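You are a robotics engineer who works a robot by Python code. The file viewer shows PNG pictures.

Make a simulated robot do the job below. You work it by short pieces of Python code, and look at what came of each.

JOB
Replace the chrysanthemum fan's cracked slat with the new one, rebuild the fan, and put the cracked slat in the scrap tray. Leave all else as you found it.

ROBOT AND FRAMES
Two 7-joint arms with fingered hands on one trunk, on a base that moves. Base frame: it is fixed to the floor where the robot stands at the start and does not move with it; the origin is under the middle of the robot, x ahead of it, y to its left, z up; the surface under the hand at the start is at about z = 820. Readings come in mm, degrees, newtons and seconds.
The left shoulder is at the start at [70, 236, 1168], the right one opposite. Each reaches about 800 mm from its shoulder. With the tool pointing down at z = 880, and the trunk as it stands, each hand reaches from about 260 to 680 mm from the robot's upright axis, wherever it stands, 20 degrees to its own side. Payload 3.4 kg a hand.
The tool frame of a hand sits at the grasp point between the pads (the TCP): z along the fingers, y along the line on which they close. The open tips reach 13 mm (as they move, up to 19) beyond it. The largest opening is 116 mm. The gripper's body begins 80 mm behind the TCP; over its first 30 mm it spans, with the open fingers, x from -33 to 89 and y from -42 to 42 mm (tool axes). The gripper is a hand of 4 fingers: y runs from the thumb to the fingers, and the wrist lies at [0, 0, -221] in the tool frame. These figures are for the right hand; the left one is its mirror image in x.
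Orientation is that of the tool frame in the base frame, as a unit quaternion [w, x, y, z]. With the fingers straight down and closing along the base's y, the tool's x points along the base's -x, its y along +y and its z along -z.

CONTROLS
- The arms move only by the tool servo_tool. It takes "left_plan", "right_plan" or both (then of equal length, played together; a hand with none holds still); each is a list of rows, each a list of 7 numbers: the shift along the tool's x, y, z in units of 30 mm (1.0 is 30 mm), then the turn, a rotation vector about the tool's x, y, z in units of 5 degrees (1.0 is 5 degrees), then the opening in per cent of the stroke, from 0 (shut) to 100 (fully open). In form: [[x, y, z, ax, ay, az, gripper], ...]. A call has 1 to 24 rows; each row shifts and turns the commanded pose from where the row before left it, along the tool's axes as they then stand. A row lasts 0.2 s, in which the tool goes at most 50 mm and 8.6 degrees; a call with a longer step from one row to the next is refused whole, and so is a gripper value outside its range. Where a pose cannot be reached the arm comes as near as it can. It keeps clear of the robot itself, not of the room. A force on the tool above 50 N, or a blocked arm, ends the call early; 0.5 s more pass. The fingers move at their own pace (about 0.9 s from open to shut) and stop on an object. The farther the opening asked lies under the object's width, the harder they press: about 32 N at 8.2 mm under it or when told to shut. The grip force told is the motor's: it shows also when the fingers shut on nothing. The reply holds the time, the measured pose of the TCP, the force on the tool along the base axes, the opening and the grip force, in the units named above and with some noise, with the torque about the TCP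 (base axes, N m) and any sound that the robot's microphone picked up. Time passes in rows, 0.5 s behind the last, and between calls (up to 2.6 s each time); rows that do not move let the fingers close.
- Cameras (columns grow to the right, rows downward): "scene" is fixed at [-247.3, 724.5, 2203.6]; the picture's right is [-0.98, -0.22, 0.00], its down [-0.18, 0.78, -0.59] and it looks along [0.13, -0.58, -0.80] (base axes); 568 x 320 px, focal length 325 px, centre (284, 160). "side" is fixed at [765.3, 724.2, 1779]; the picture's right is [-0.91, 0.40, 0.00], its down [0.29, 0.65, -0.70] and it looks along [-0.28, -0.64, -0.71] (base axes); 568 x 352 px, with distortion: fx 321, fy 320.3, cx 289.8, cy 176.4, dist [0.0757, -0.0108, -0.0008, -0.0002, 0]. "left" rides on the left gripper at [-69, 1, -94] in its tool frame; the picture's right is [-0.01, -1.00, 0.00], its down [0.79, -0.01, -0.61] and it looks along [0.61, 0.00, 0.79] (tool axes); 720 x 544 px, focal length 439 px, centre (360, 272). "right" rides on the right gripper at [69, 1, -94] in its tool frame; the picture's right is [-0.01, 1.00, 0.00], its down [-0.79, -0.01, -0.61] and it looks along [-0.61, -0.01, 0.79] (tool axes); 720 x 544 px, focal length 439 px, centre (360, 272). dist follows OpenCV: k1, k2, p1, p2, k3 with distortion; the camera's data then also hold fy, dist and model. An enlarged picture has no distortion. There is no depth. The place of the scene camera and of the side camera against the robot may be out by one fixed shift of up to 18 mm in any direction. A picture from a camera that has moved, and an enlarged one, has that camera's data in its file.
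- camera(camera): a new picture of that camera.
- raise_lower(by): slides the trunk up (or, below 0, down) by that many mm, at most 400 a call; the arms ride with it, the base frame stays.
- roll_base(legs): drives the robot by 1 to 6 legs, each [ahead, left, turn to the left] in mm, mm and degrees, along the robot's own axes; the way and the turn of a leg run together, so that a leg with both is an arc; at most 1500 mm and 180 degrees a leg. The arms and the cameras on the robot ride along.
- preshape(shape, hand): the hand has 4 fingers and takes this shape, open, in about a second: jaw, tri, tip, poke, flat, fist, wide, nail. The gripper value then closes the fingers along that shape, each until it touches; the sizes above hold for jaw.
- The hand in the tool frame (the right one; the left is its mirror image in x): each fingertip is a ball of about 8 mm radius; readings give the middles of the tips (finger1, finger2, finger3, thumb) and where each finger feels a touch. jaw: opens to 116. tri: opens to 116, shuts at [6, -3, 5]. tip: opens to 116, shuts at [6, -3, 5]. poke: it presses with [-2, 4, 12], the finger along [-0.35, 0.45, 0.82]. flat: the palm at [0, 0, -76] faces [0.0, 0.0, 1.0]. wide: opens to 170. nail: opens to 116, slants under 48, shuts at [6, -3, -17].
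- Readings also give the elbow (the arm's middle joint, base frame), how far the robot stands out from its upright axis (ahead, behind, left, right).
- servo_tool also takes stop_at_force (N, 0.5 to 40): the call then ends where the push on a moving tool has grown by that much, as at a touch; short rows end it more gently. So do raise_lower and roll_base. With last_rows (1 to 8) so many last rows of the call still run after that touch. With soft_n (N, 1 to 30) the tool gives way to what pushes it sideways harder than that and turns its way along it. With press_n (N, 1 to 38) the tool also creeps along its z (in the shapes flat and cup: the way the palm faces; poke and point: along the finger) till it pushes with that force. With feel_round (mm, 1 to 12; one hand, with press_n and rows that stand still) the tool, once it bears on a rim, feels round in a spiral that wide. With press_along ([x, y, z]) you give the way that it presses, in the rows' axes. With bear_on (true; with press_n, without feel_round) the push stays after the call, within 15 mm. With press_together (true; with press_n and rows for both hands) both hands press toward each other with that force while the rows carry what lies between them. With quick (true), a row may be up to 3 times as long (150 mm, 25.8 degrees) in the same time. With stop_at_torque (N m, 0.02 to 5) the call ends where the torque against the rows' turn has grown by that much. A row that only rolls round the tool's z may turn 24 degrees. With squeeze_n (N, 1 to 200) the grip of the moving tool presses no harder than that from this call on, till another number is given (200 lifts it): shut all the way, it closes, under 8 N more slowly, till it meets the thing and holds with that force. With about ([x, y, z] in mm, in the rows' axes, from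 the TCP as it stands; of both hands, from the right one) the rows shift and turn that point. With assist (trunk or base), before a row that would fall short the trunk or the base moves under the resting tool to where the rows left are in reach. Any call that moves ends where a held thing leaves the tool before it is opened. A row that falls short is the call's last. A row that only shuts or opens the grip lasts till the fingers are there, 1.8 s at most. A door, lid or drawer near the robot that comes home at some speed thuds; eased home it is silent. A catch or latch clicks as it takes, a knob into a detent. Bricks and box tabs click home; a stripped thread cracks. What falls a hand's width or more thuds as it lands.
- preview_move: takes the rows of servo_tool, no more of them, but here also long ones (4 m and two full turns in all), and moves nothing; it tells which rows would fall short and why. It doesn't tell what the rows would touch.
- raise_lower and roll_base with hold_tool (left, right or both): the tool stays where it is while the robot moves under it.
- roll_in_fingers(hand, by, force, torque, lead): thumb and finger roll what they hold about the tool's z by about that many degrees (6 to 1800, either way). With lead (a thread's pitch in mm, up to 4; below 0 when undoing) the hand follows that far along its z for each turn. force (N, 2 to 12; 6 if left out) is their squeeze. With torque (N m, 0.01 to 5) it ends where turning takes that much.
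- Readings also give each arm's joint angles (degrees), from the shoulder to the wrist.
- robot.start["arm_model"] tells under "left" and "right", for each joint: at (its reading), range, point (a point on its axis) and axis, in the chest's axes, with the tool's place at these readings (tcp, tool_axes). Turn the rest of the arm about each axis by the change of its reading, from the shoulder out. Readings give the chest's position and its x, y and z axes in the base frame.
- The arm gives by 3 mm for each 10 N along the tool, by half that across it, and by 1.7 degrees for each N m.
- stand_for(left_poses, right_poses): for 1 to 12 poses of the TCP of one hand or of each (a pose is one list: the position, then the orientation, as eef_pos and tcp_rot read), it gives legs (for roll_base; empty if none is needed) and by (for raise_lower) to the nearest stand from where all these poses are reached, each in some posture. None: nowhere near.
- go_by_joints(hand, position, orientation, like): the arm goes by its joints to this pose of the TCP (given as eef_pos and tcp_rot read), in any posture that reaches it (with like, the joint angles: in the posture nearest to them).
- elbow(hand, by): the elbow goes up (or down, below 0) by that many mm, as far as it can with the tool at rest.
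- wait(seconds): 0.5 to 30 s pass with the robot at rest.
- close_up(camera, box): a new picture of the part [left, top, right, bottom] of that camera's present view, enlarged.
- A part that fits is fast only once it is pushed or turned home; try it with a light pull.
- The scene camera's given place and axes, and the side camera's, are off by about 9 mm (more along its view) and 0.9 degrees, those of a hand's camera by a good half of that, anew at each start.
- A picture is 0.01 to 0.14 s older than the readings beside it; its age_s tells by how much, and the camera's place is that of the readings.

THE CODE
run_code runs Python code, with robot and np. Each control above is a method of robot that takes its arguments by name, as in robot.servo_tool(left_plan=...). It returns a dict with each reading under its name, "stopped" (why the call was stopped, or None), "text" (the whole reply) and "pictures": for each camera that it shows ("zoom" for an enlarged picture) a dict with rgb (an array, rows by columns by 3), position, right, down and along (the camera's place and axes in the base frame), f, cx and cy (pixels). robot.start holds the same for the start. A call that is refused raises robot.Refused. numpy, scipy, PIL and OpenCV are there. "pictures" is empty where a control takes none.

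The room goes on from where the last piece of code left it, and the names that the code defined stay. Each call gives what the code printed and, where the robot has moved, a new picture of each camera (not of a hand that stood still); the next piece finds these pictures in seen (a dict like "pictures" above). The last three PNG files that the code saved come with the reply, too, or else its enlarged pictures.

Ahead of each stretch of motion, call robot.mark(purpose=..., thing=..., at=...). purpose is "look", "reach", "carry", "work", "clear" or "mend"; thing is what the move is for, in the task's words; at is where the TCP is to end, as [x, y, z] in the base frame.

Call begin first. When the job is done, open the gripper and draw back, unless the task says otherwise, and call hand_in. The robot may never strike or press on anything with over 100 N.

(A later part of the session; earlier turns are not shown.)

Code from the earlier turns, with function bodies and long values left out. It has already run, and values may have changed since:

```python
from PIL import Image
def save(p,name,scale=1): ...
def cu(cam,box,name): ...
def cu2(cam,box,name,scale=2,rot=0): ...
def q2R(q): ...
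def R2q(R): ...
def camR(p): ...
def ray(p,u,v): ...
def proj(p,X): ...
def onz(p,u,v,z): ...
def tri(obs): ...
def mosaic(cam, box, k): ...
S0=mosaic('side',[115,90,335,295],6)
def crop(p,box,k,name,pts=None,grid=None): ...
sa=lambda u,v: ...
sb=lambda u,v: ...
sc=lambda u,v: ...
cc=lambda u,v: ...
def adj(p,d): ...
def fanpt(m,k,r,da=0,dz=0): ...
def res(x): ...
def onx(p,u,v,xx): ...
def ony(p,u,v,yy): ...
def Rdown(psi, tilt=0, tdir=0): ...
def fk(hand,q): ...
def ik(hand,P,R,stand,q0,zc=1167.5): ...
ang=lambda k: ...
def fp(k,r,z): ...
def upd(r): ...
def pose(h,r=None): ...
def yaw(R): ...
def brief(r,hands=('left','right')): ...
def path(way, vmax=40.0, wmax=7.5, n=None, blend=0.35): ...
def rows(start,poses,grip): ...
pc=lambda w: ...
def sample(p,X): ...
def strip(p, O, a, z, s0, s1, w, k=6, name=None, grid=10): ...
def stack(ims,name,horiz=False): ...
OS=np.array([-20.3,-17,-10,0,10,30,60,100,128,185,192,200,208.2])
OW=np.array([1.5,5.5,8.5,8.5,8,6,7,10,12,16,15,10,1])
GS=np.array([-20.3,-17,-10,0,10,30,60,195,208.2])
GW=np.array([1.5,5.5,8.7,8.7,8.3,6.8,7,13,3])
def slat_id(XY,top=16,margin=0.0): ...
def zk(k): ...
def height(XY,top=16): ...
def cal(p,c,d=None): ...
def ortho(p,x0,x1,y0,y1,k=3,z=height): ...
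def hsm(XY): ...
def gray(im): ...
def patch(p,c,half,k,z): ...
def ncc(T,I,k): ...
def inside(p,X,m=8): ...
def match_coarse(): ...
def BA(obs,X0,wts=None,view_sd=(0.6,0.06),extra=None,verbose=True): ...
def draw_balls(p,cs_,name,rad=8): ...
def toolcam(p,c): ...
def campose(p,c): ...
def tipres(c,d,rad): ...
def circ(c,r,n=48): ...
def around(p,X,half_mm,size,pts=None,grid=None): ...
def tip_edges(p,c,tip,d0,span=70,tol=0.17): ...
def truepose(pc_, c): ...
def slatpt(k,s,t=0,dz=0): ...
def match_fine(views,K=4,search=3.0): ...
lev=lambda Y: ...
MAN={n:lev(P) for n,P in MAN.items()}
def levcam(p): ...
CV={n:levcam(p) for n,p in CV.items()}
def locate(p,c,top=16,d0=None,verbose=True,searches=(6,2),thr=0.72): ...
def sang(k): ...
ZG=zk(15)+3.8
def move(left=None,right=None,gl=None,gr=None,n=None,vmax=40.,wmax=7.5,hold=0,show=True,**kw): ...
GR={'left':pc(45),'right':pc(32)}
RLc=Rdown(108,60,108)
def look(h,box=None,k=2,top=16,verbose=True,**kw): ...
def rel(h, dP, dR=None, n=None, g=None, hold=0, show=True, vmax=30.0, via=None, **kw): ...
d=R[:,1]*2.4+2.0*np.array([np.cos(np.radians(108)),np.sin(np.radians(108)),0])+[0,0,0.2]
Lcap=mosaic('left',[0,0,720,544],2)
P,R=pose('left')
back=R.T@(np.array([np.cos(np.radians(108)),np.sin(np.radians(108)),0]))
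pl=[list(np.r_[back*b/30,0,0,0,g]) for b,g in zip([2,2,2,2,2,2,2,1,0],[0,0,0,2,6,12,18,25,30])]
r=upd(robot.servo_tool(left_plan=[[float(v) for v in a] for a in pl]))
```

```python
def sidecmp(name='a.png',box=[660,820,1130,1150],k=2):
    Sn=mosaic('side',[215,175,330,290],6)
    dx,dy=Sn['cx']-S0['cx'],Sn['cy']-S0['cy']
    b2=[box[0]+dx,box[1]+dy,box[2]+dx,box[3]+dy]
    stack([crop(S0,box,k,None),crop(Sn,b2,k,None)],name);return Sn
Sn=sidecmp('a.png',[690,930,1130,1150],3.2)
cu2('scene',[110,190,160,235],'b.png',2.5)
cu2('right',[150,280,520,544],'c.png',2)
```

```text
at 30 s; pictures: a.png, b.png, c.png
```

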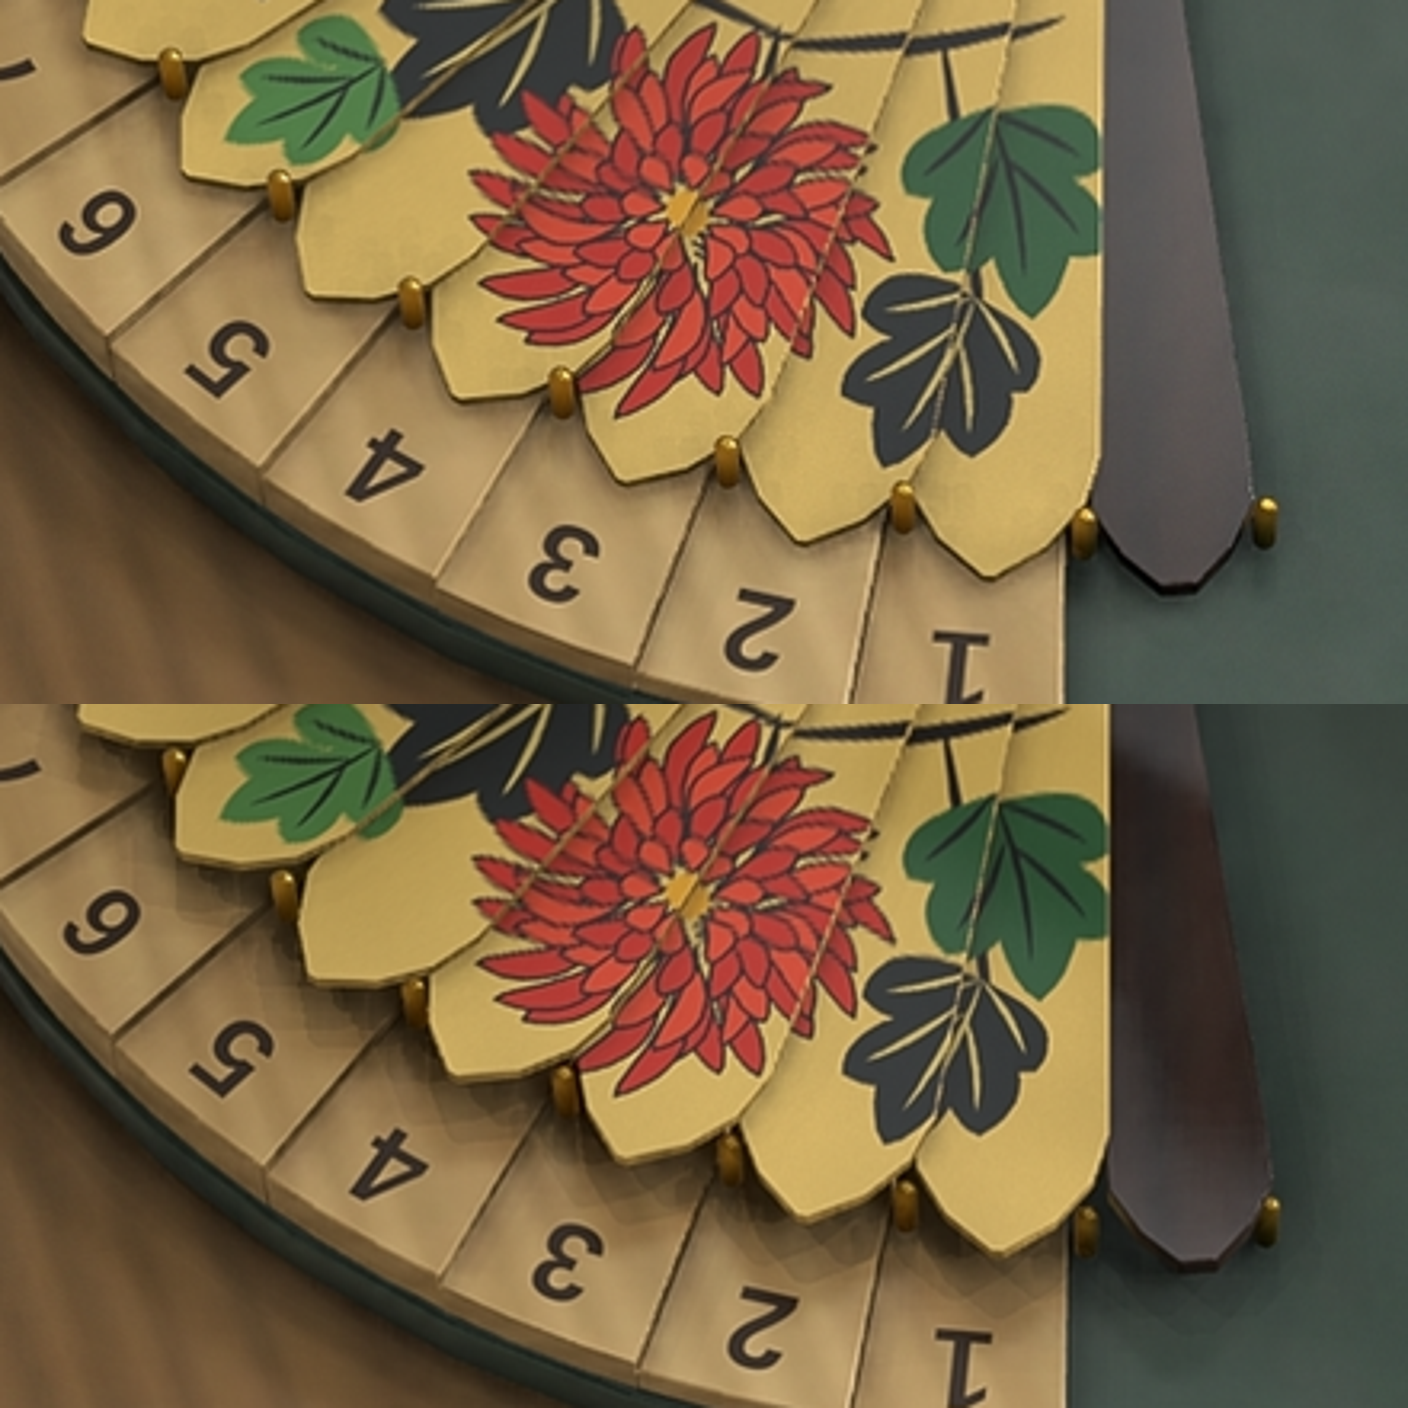

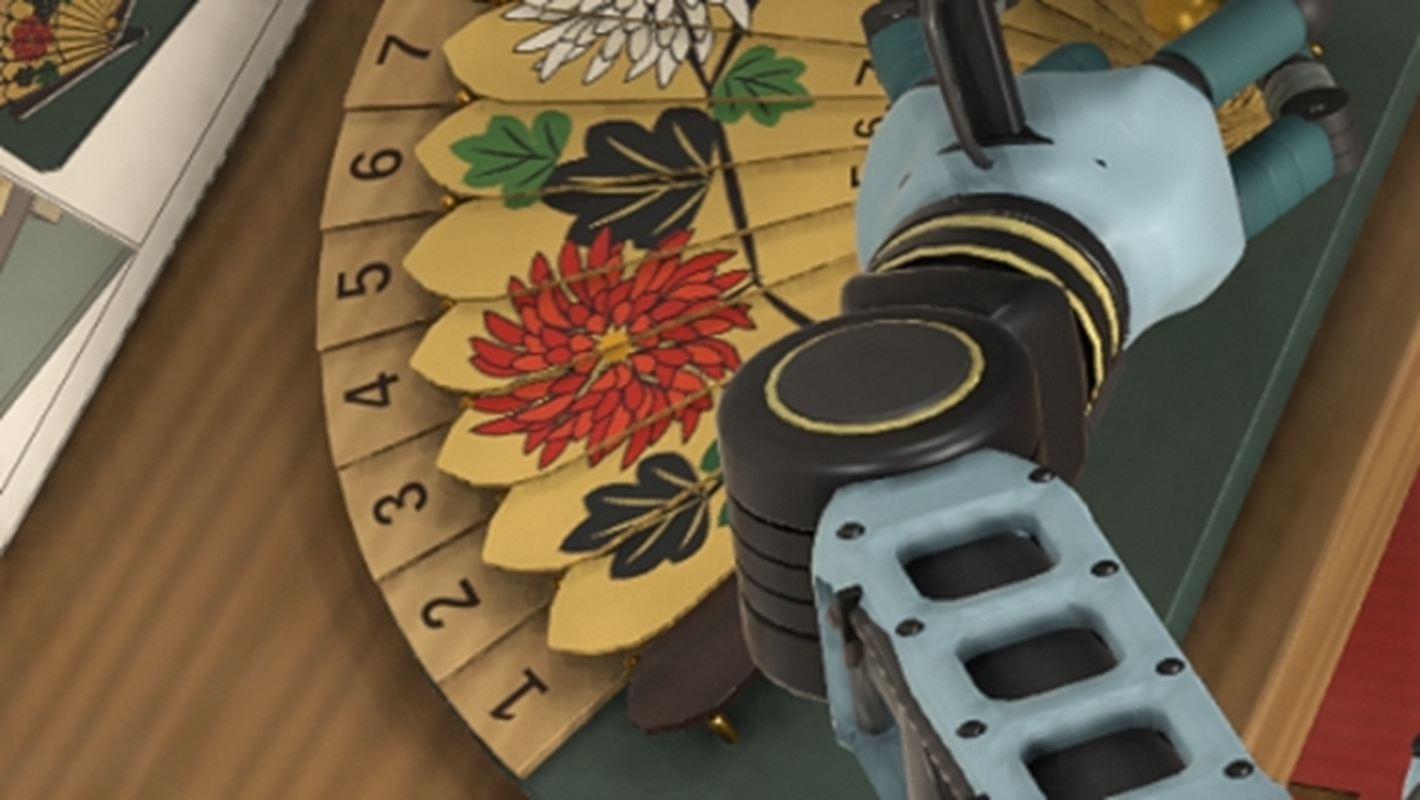

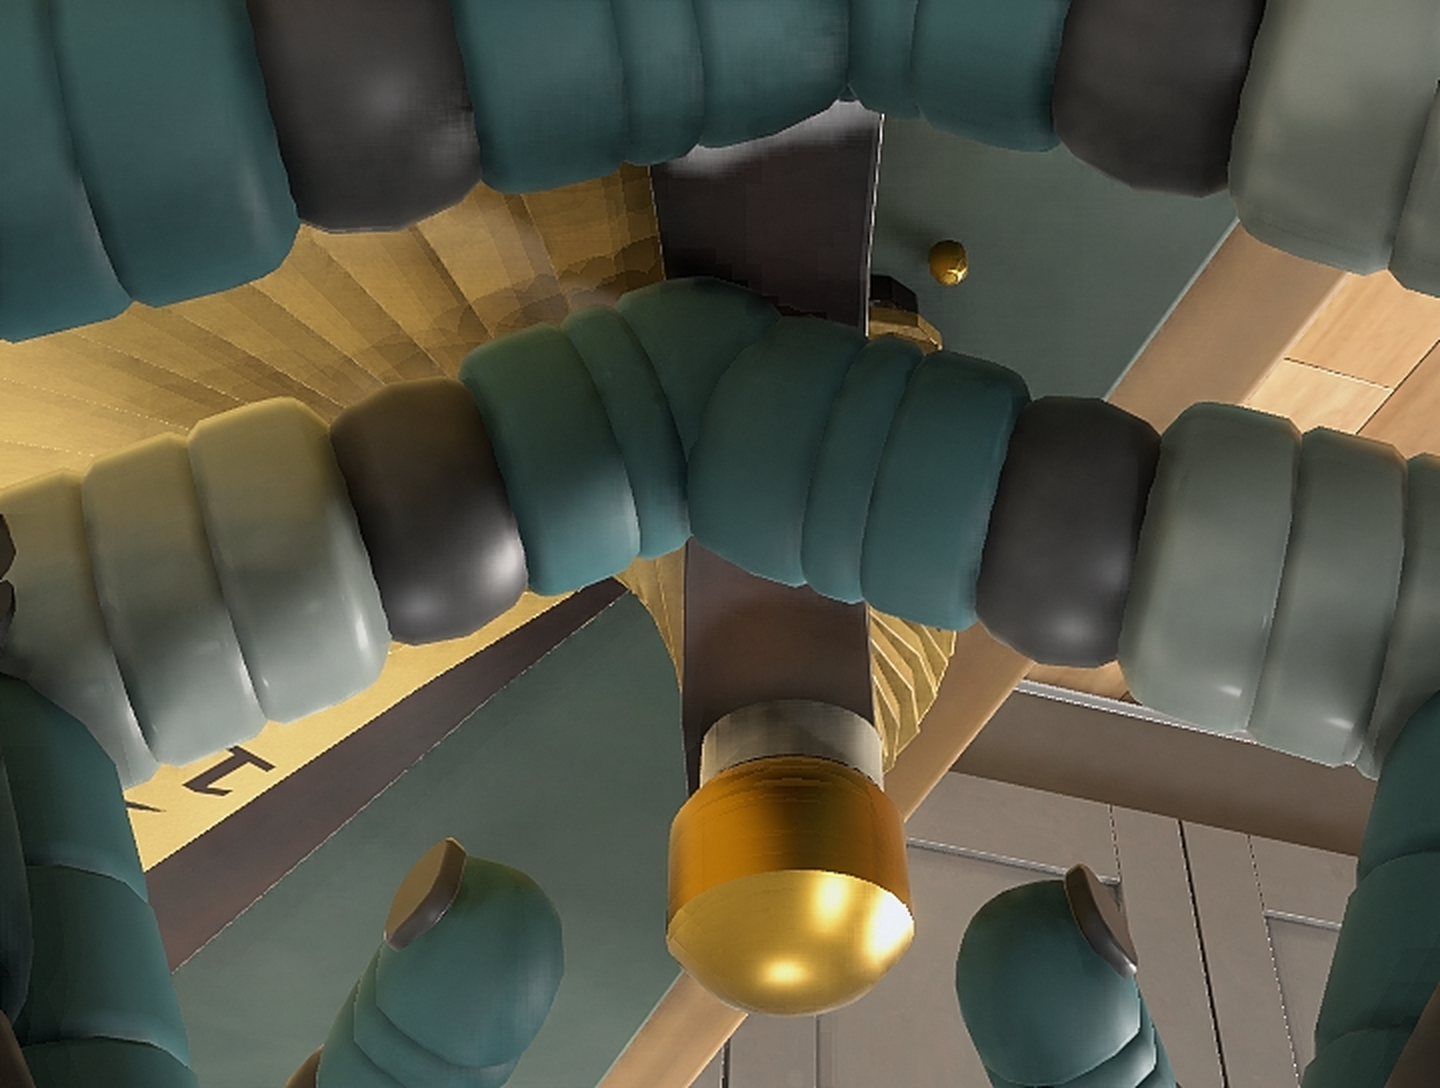

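```python
robot.mark(purpose='mend',thing='fan: take the press off so that it settles',at=[497,39,895])
pr=[[0,0,-dz/30,0,0,0,g] for dz,g in zip([2,2,2,3,5,8,8],[0,0,0,0,0,10,20])]
r=upd(robot.servo_tool(right_plan=pr));GR['right']=20;brief(r)
Sn=sidecmp('a.png',[690,930,1130,1150],3.2)
cu2('left',[200,200,520,480],'b.png',2)
cu2('right',[150,180,520,480],'c.png',2)
```

```text
t 31.7 stopped None
  left [466.3 114.4 908.9] yaw 107.72 z [0.262, -0.826, -0.499] F [-0.2, -0.1, -0.3] T [0.02, 0.03, -0.02] w 35.5 g 0.1
    tips [[-18.9, 24.6, 4.8], [18.8, 25.2, 4.1], [19.4, -25.0, 5.6], [-18.9, -24.9, 4.4]] q [63.6, 82.0, -92.7, 125.2, 136.2, -33.0, 7.5]
  right [496.5  37.5 890. ] yaw -66.59 z [0.001, -0.003, -1.0] F [-1.0, -0.1, 0.3] T [-0.03, 0.03, 0.01] w 22.1 g 0.1
    tips [[19.5, 18.9, -18.7], [-18.8, 19.6, -17.7], [-19.1, -19.6, -16.7], [18.7, -18.9, -17.4]] q [78.1, 10.3, -88.5, 98.0, -101.8, 91.0, 74.2]
  | right joints allow a turn about the tool's z of: [100.0, -240.0]
at 32 s; pictures: scene, right, side, a.png, b.png, c.png
```

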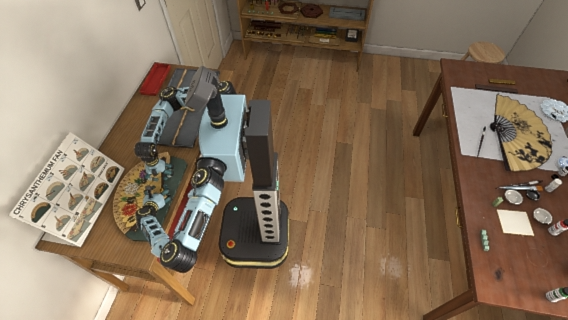

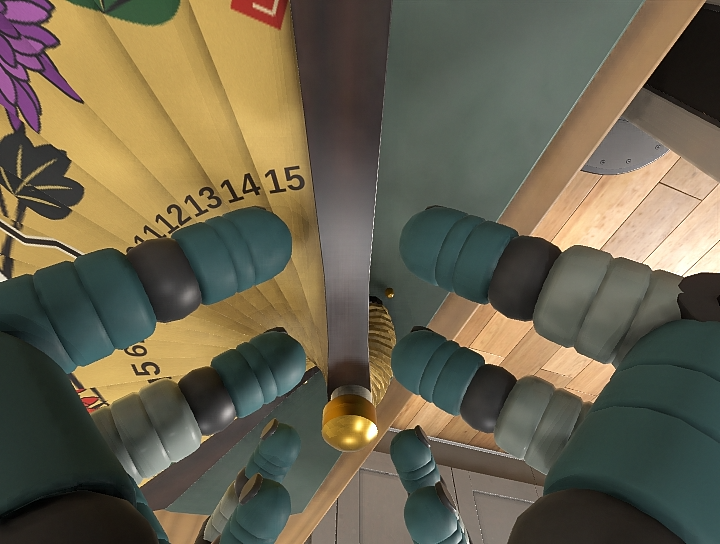

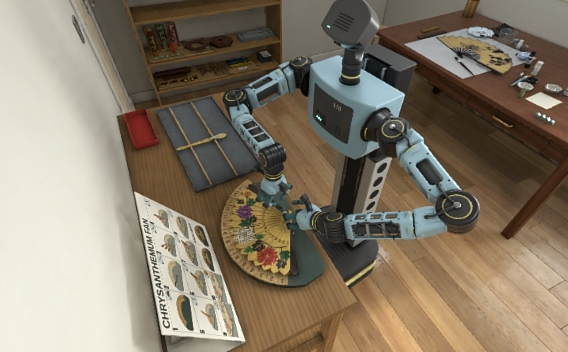

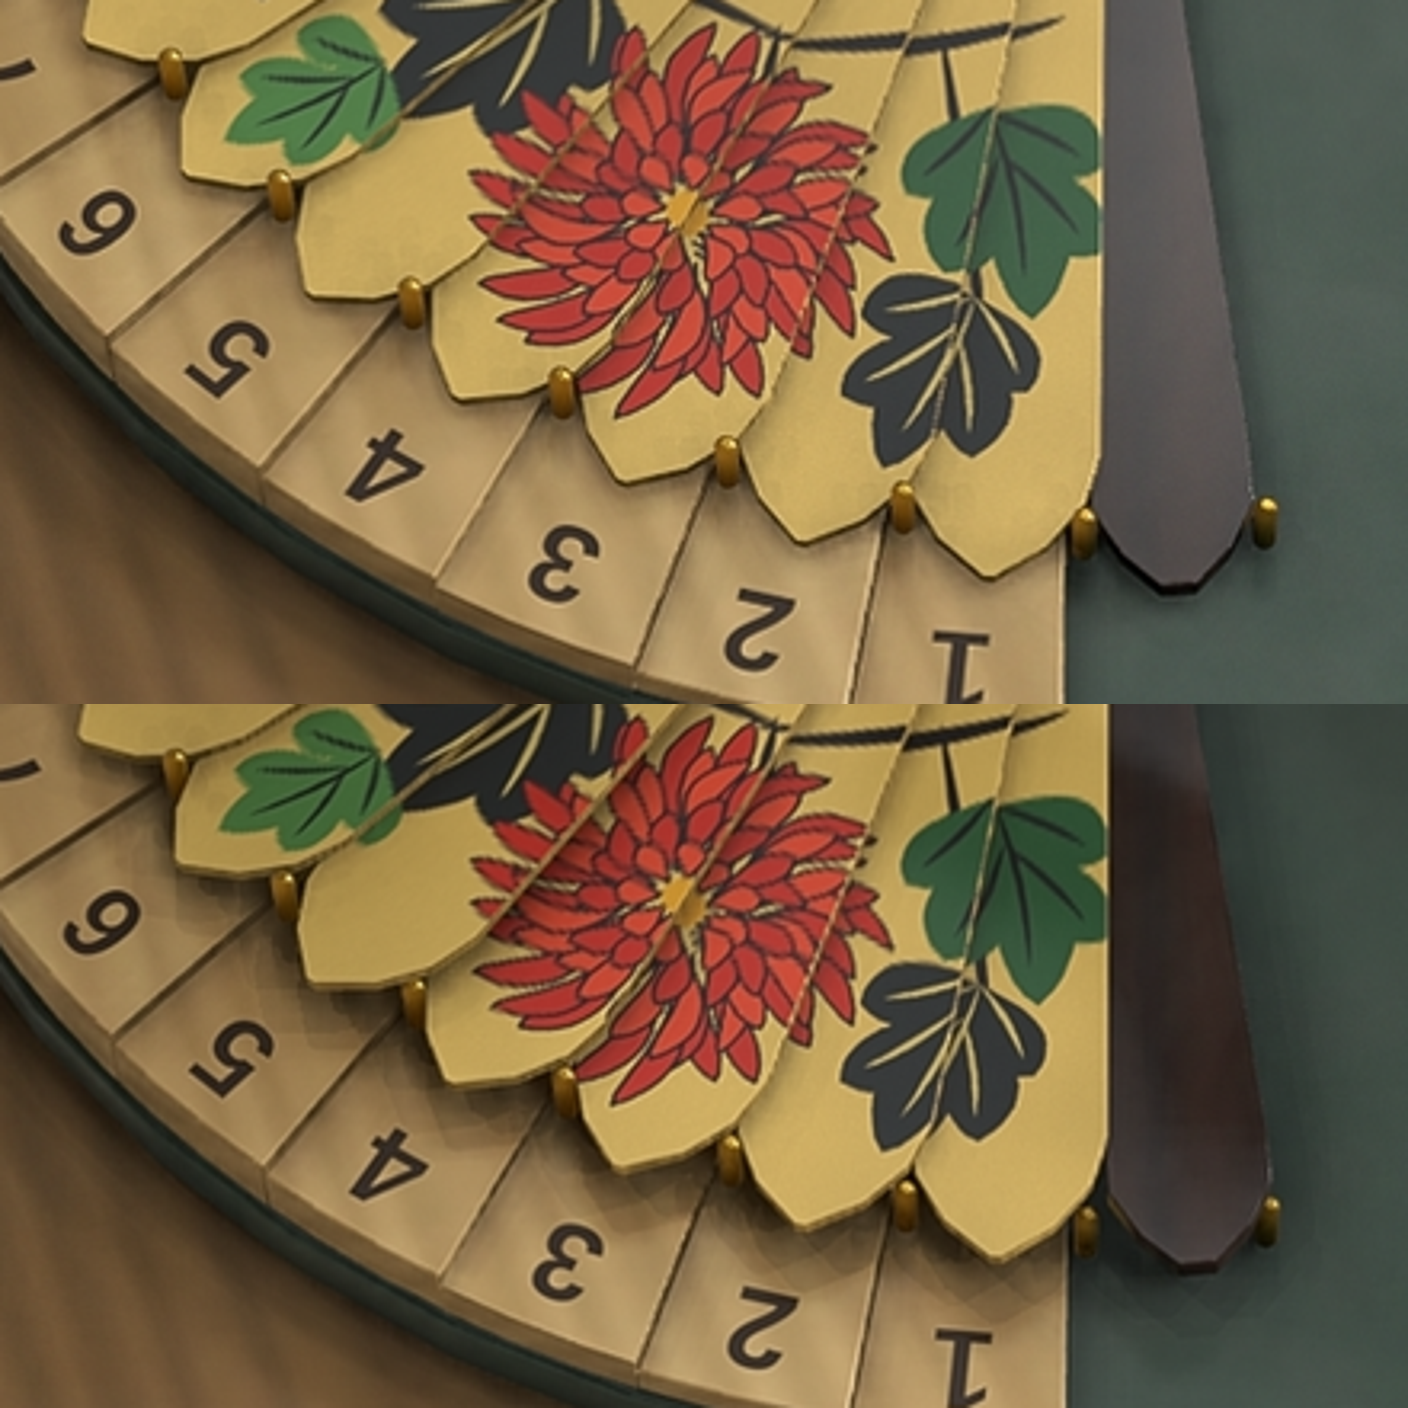

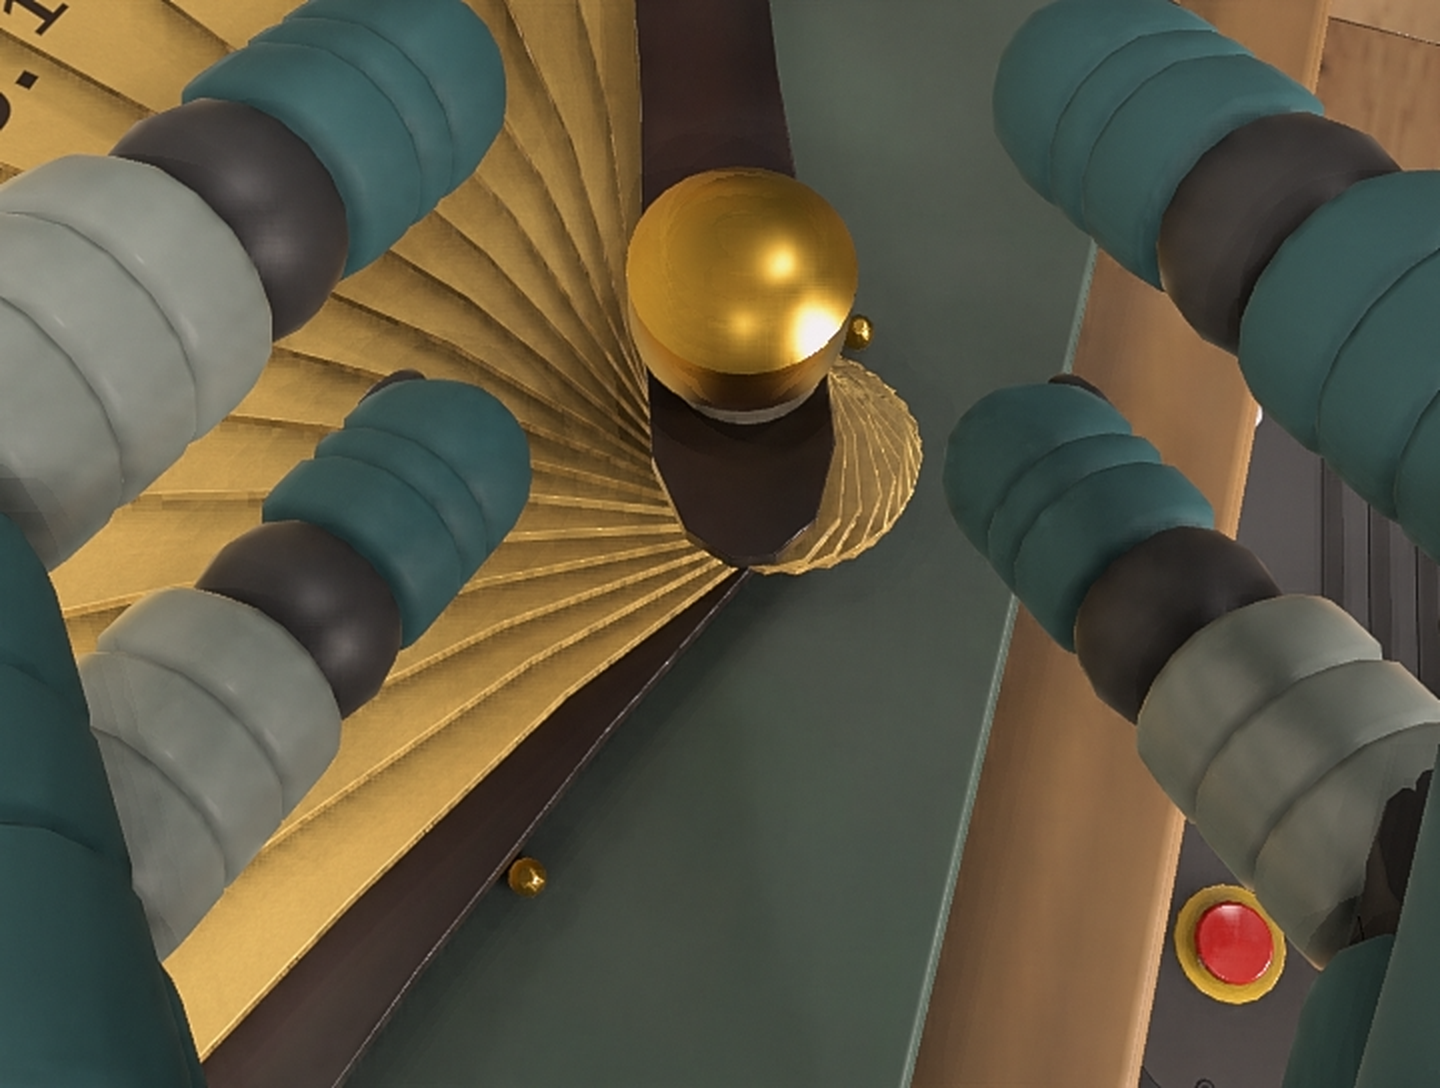

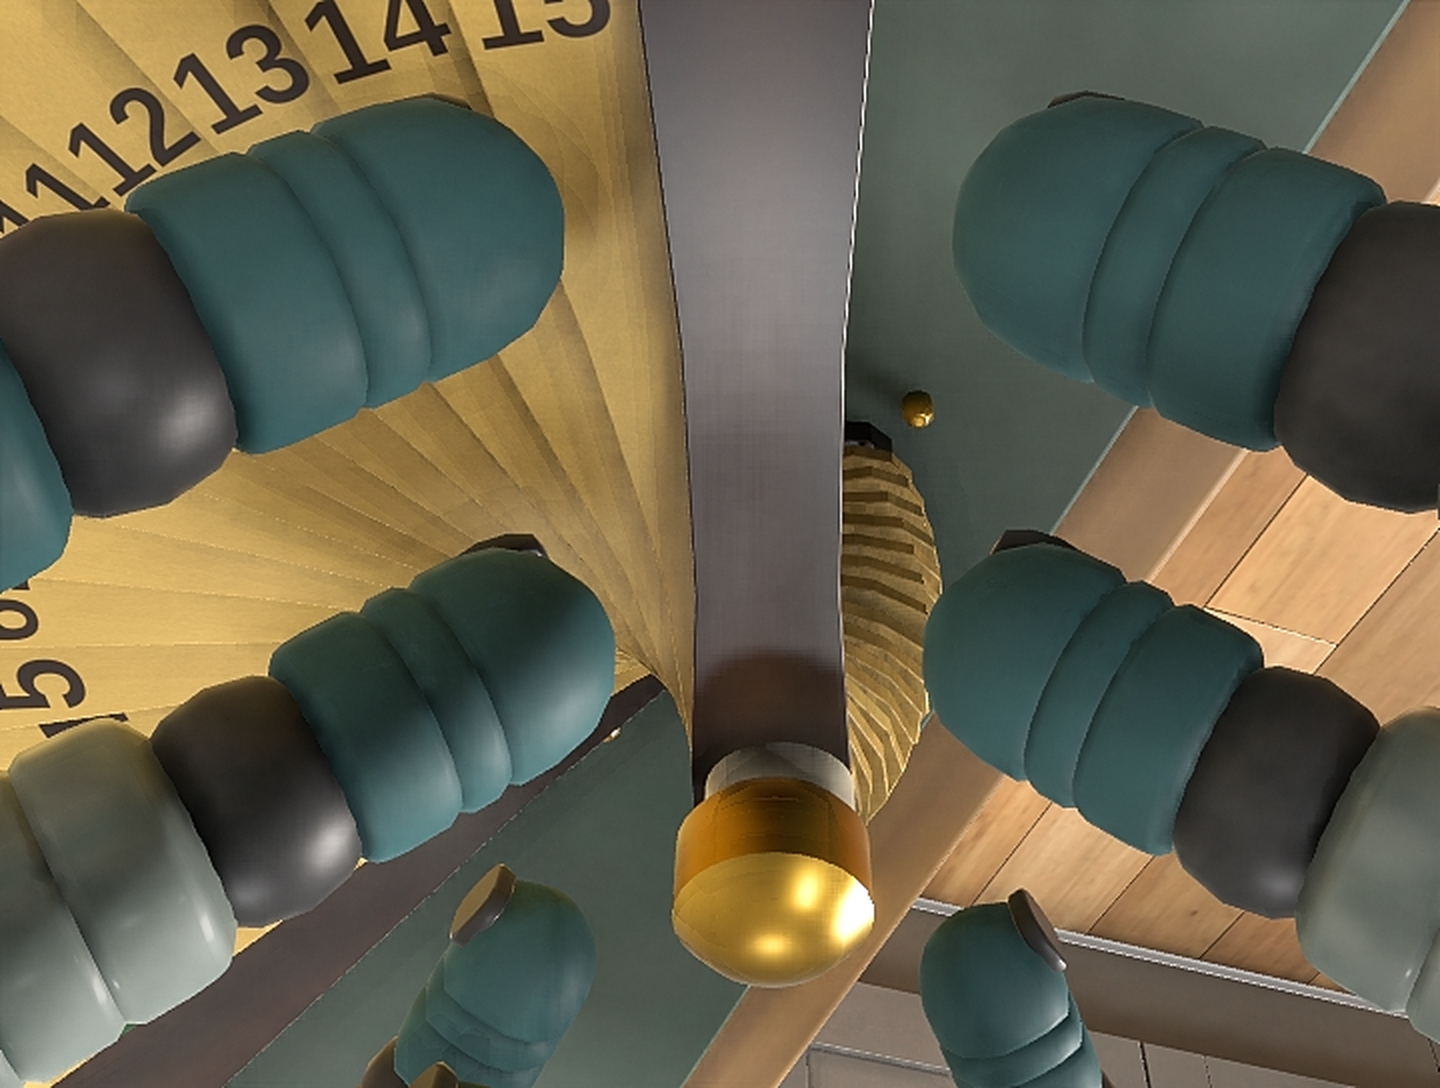

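```python
def fixedcam(p,c):
    q=dict(CV[c+'0'])
    for k in ['rgb','f','cx','cy']: q[k]=p[k]
    return q
def side_now(box=[215,175,330,290]): return fixedcam(mosaic('side',box,6),'S')
def scene_now(box=[105,145,195,240]): return fixedcam(mosaic('scene',box,6),'C')
Sn=side_now();Cn=scene_now()
def outline(k,dz=0,n=3):
    S_,W_=(GS,GW) if k in (0,16) else (OS,OW)
    ss=np.unique(np.r_[S_,np.arange(-20,208,n)]);ww=np.interp(ss,S_,W_)
    return np.array([slatpt(k,s,sg*w,dz) for s,w in zip(ss,ww) for sg in (1,-1)])
tip=slatpt(0,198)
ims=[around(p,tip,25,480,[outline(0)]) for p in (CV['S0'],CV['L1'],Sn,Cn)]
qR,PRm,RRm=look('right');qL,PLm,RLm=look('left')
cx,cy,cz=MAN['cap'];cc_=[circ([cx,cy,cz],9.7),circ([cx,cy,ZG],8)]
ims+=[around(p,[cx,cy,cz-6],25,480,cc_) for p in (Sn,Cn)]
o=Image.new('RGB',(1440,960))
for i,im in enumerate(ims): o.paste(im,((i%3)*480,(i//3)*480))
o.save('a.png')
tail=slatpt(0,-15)
stack([around(p,tail,18,480,[outline(0),MAN['pinC']]) for p in (CV['R2'],qR,Cn)],'b.png',True)
stack([around(qR,slatpt(0,190),40,700,[outline(0),MAN['pinB']]),around(qL,slatpt(0,60),40,700,[outline(0),MAN['pinA']])],'c.png',True)
```

```text
locate R n 4 inl 3 med 0.05 d [-0.08  3.23  0.06 -1.55 -0.35  0.16]
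right model [496.16  37.29 889.99] yaw -66.11 | -read [-0.34 -0.21 -0.01] [-1.79 -0.86  0.48] | given-read [ 0.95  0.81 -0.94] [-0.13 -0.02  0.07]
locate L n 29 inl 19 med 0.15 d [ 2.5   0.47  0.51 -0.44  0.33  0.48]
left model [465.5  113.15 906.78] yaw 107.90 | -read [-0.8  -1.25 -2.12] [-0.22 -0.33  0.61] | given-read [ 0.92  0.82 -0.35] [ 0.1  -0.09 -0.02]
at 32 s; pictures: a.png, b.png, c.png
```

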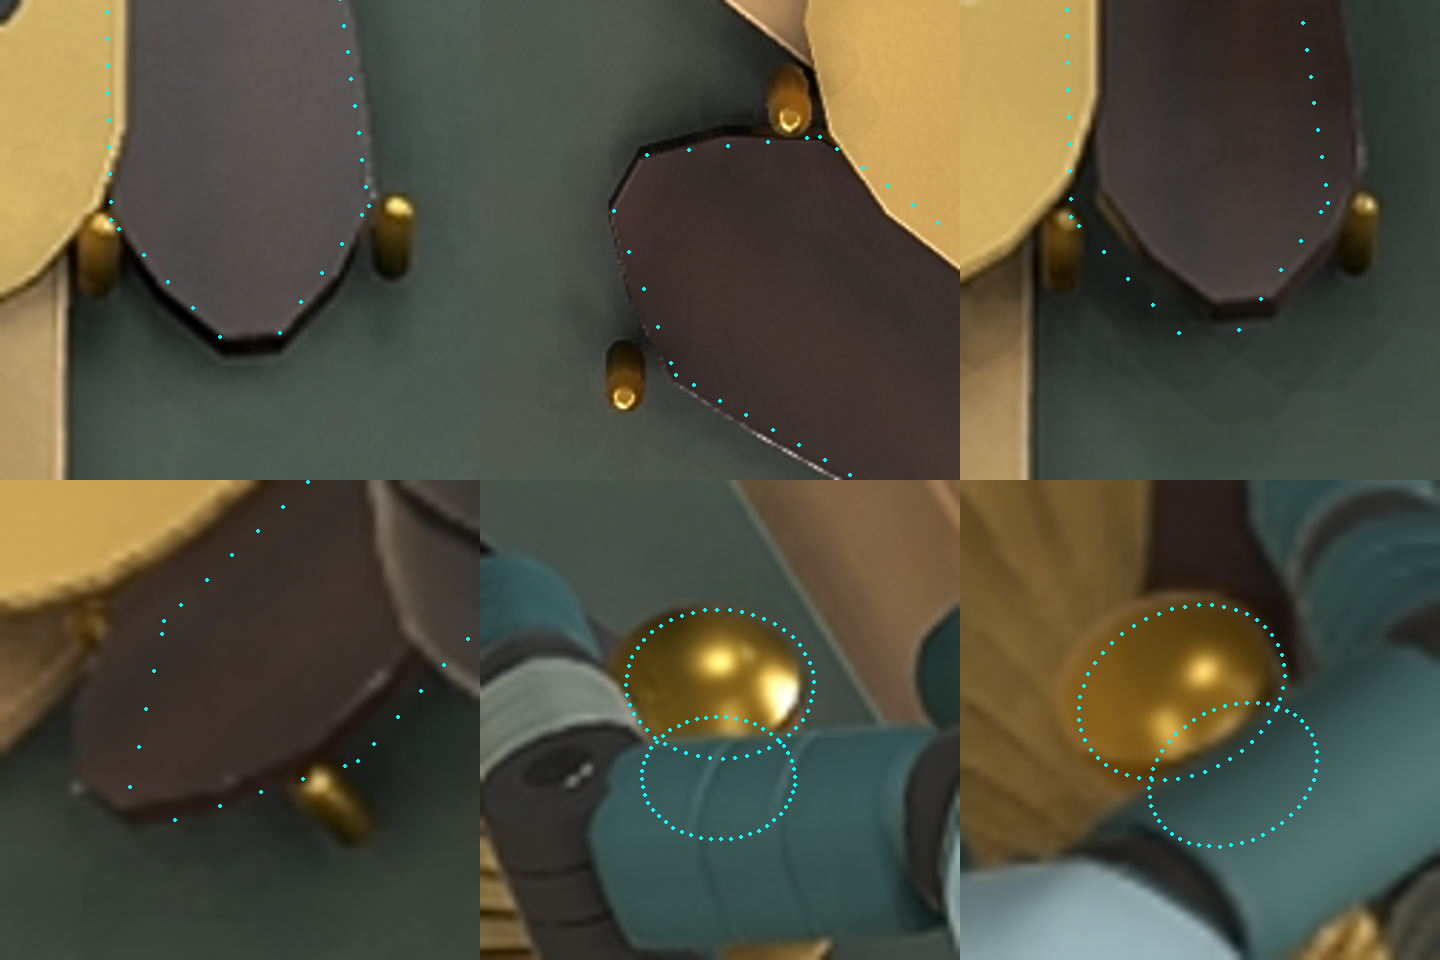

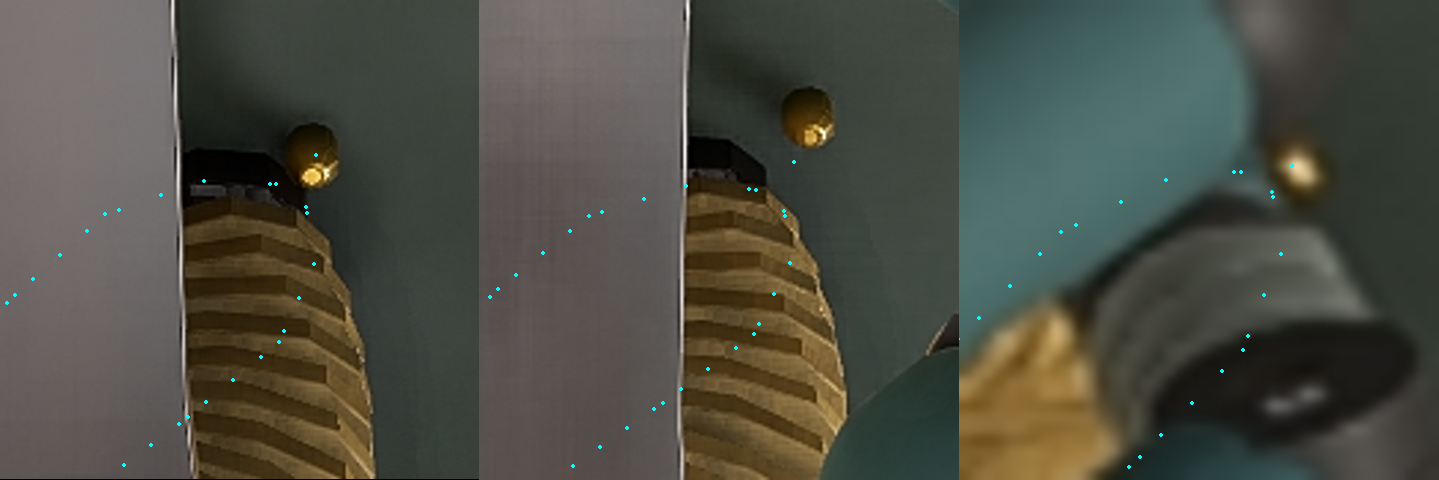

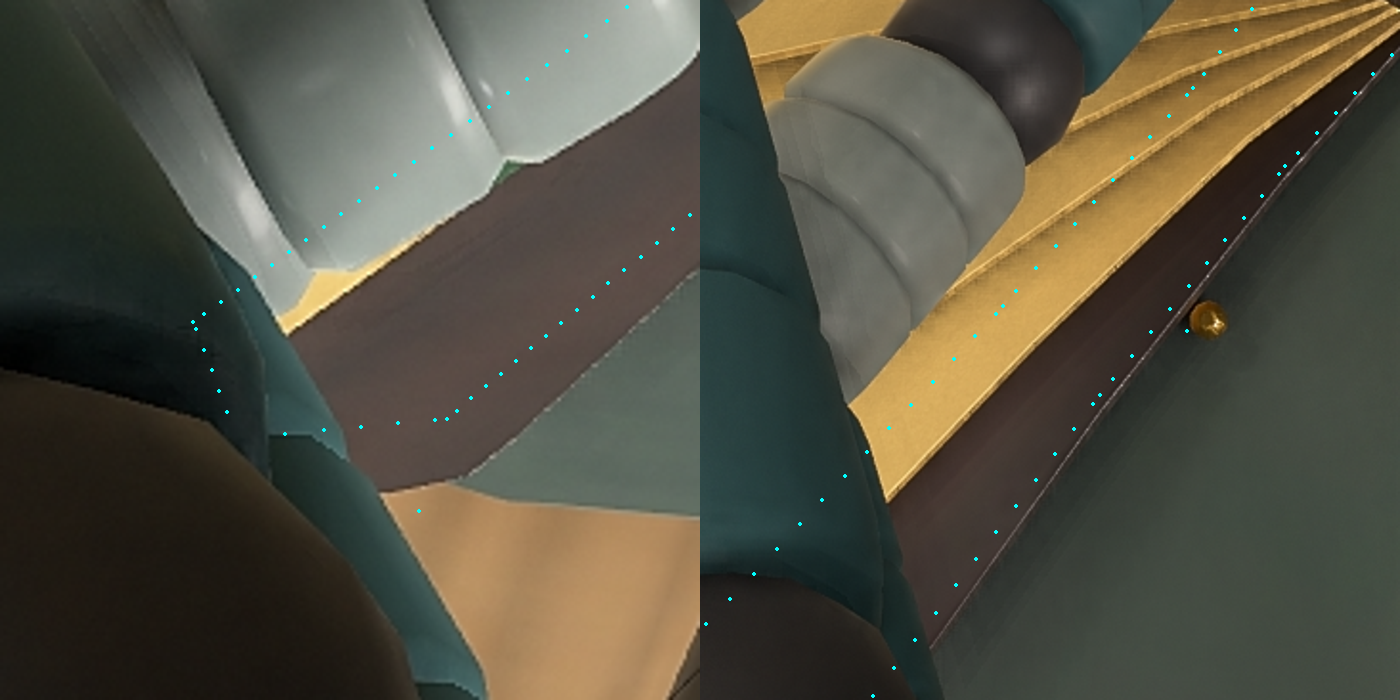

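```python
def unaround(p,X,half_mm,size,u,v):
    uv=proj(p,X)[0];h=int(round(half_mm*p['f']/np.linalg.norm(np.array(X)-p['position'])))
    l,t=int(round(uv[0]))-h,int(round(uv[1]))-h;return (p,l+u*2*h/size,t+v*2*h/size)
def inslat(k,X):
    a=np.radians(sang(k));d=np.array(X)-slatpt(k,0);return np.array([d[0]*np.cos(a)+d[1]*np.sin(a),-d[0]*np.sin(a)+d[1]*np.cos(a),d[2]])
X_old,e1=tri([unaround(CV['S0'],tip,25,480,251,338),unaround(CV['L1'],tip,25,480,628-480,182)])
X_new,e2=tri([unaround(Sn,tip,25,480,1243-960,303),unaround(Cn,tip,25,480,100,795-480)])
print(inslat(0,X_old),e1,inslat(0,X_new),e2)
print('pinB top',inslat(0,tri([unaround(CV['S0'],tip,25,480,397,207),unaround(CV['L1'],tip,25,480,624-480,397)])[0]),inslat(0,tri([unaround(Sn,tip,25,480,1363-960,204),unaround(Cn,tip,25,480,318,779-480)])[0]))
print('pinA',inslat(0,MAN['pinA']),'pinC',inslat(0,MAN['pinC']),'base',MAN['b1'][2],MAN['b2'][2],zk(0))
c_=[cx,cy,cz-6]
print('cap',tri([unaround(Sn,c_,25,480,704-480,684-480),unaround(Cn,c_,25,480,1162-960,688-480)])[0]-MAN['cap'])
```

```text
[208.39   0.12  -0.31] [np.float64(0.013226795624067506), np.float64(0.013226795624048547)] [211.24   2.89  11.6 ] [np.float64(0.02821050060304465), np.float64(0.028210500602972557)]
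pinB top [199.59  15.27   8.21] [199.01  15.93   7.24]
pinA [49.6   9.65 -1.65] pinC [-23.02  -0.13  -1.97] base 835.0996218540847 834.866275002002 838.9894055630904
cap [1.76 0.11 0.74]
at 32 s; pictures: none, as the robot has not moved
```

```python
d108=np.array([np.cos(np.radians(108)),np.sin(np.radians(108)),0])
ball=slatpt(0,85,6.2,5.4+8+5);P,R=pose('left')
PT_=ball-RLc@np.array([19,4.5,4.5]);print(ball,PT_)
robot.mark(purpose='mend',thing='lower guard of the fan',at=PT_.tolist())
r=move(left=[(P+d108*38+[6,0,0],RLc),(PT_+[0,0,14],RLc),(PT_,RLc)],gl=[30,20,0,0],vmax=22,squeeze_n=12)
Sn=side_now();Cn=scene_now();P,R=pose('left');tp=[P+R@np.array(t) for t in r['left_fingertips']]
print([inslat(0,t) for t in tp])
stack([around(Sn,ball,45,700,[outline(0)]+tp),around(Cn,ball,45,700,[outline(0)]+tp)],'a.png',True)
cu2('left',[220,220,520,460],'b.png',1.6)
```

```text
[491.94 185.37 857.39] [489.39 178.65 876.09]
t 33.6 stopped None
  left [489.8 179.9 878.1] yaw 108.18 z [0.267, -0.822, -0.504] F [0.3, -0.8, -0.1] T [-0.04, 0.03, 0.02] w 0.0 g 11.8
    tips [[-18.8, 7.1, 4.5], [19.2, 5.7, 5.1], [18.8, -5.9, 5.4], [-19.2, -4.6, 5.2]] q [59.7, 80.6, -90.4, 110.4, 146.6, -42.5, -7.2]
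  | left joints allow a turn about the tool's z of: [170.0, -180.0]
[array([73.11, -7.59, 53.08]), array([86.78,  5.13, 19.95]), array([79.2 , 13.92, 20.16]), array([65.19,  1.07, 53.09])]
at 34 s; pictures: scene, left, side, a.png, b.png
```

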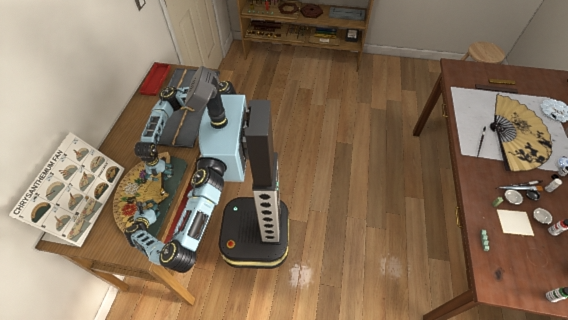

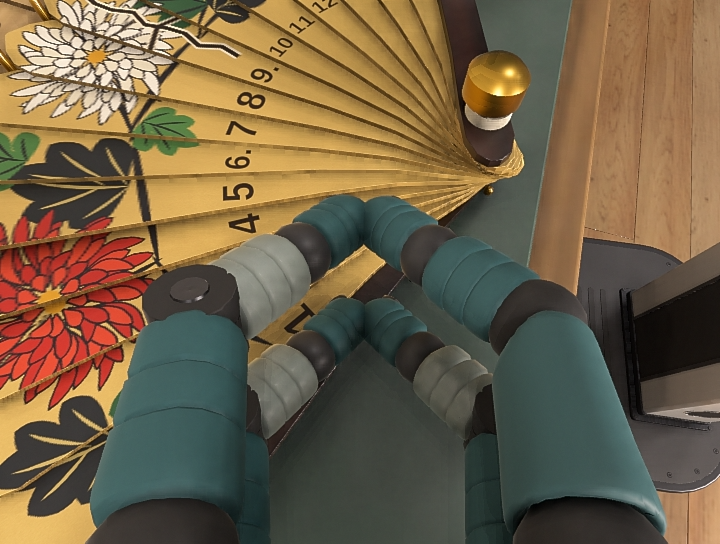

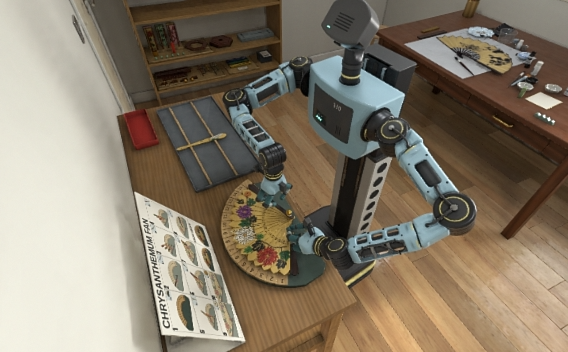

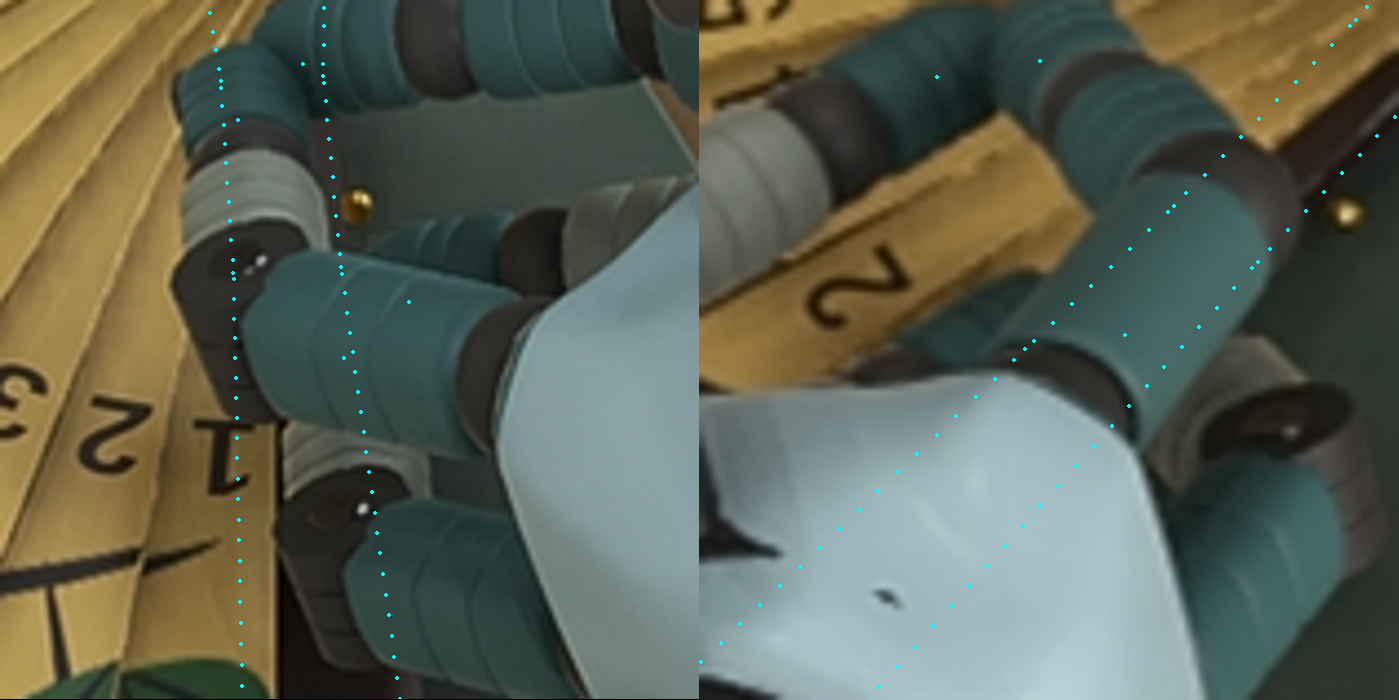

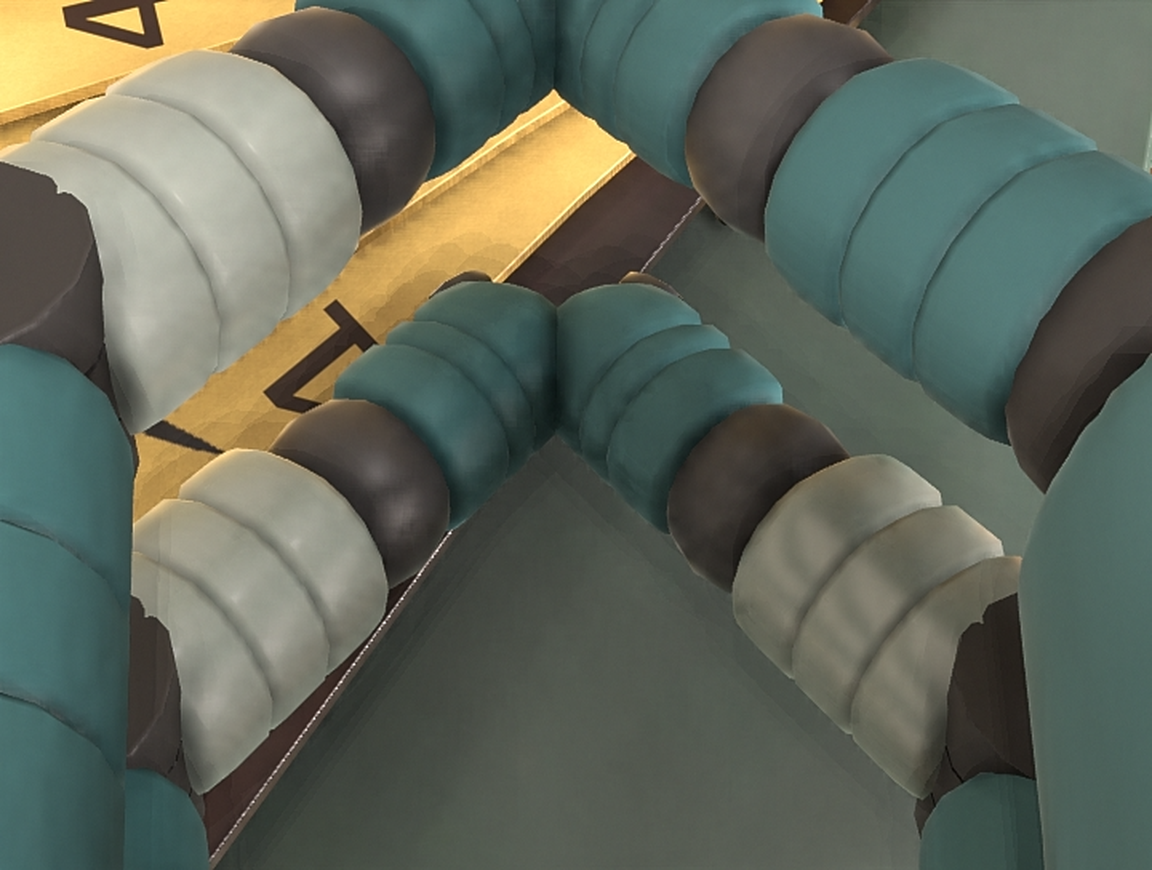

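```python
P,R=pose('left');dn=R.T@np.array([0,0,-1.])
drag=R.T@(slatpt(0,-4.8,-1.9)-slatpt(0,0,0))
pl=[np.r_[dn*4/30,0,0,0,0]]+[np.zeros(7)]*4+[np.r_[drag/5/30,0,0,0,0]]*5+[np.zeros(7)]*3
robot.mark(purpose='mend',thing='lower guard: slide it back between its pins',at=(P+R@drag-[0,0,11]).tolist())
r=upd(robot.servo_tool(left_plan=[[float(v) for v in a] for a in pl],press_n=3.5,press_along=[float(v) for v in dn],bear_on=True));brief(r,('left',))
P,R=pose('left');print([inslat(0,P+R@np.array(t)) for t in r['left_fingertips']])
sidecmp('a.png',[690,930,1130,1150],3.2)
cu2('right',[300,240,460,470],'b.png',1.6);cu2('scene',[110,190,160,235],'c.png',2)
```

```text
t 36.6 stopped None
  left [489.4 176.4 870. ] yaw 108.09 z [0.269, -0.821, -0.504] F [-0.4, 1.1, 2.9] T [0.03, -0.01, 0.01] w 0.0 g 11.4
    tips [[-19.3, 5.0, 4.3], [19.3, 4.1, 4.2], [19.3, -3.6, 3.8], [-18.6, -3.9, 3.9]] q [58.6, 79.5, -90.5, 110.0, 146.4, -41.3, -7.8]
  | left_mean force: [0.16, 1.08, 3.53]
  | left_still pressing with: 3.5
  | right_mean force: [-0.16, 0.04, -0.12]
  | left joints allow a turn about the tool's z of: [170.0, -190.0]
[array([68.31, -6.84, 45.51]), array([83.05,  6.05, 12.23]), array([78.52, 12.28, 12.43]), array([63.31,  0.56, 45.1 ])]
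at 37 s; pictures: scene, left, side, a.png, b.png, c.png
```

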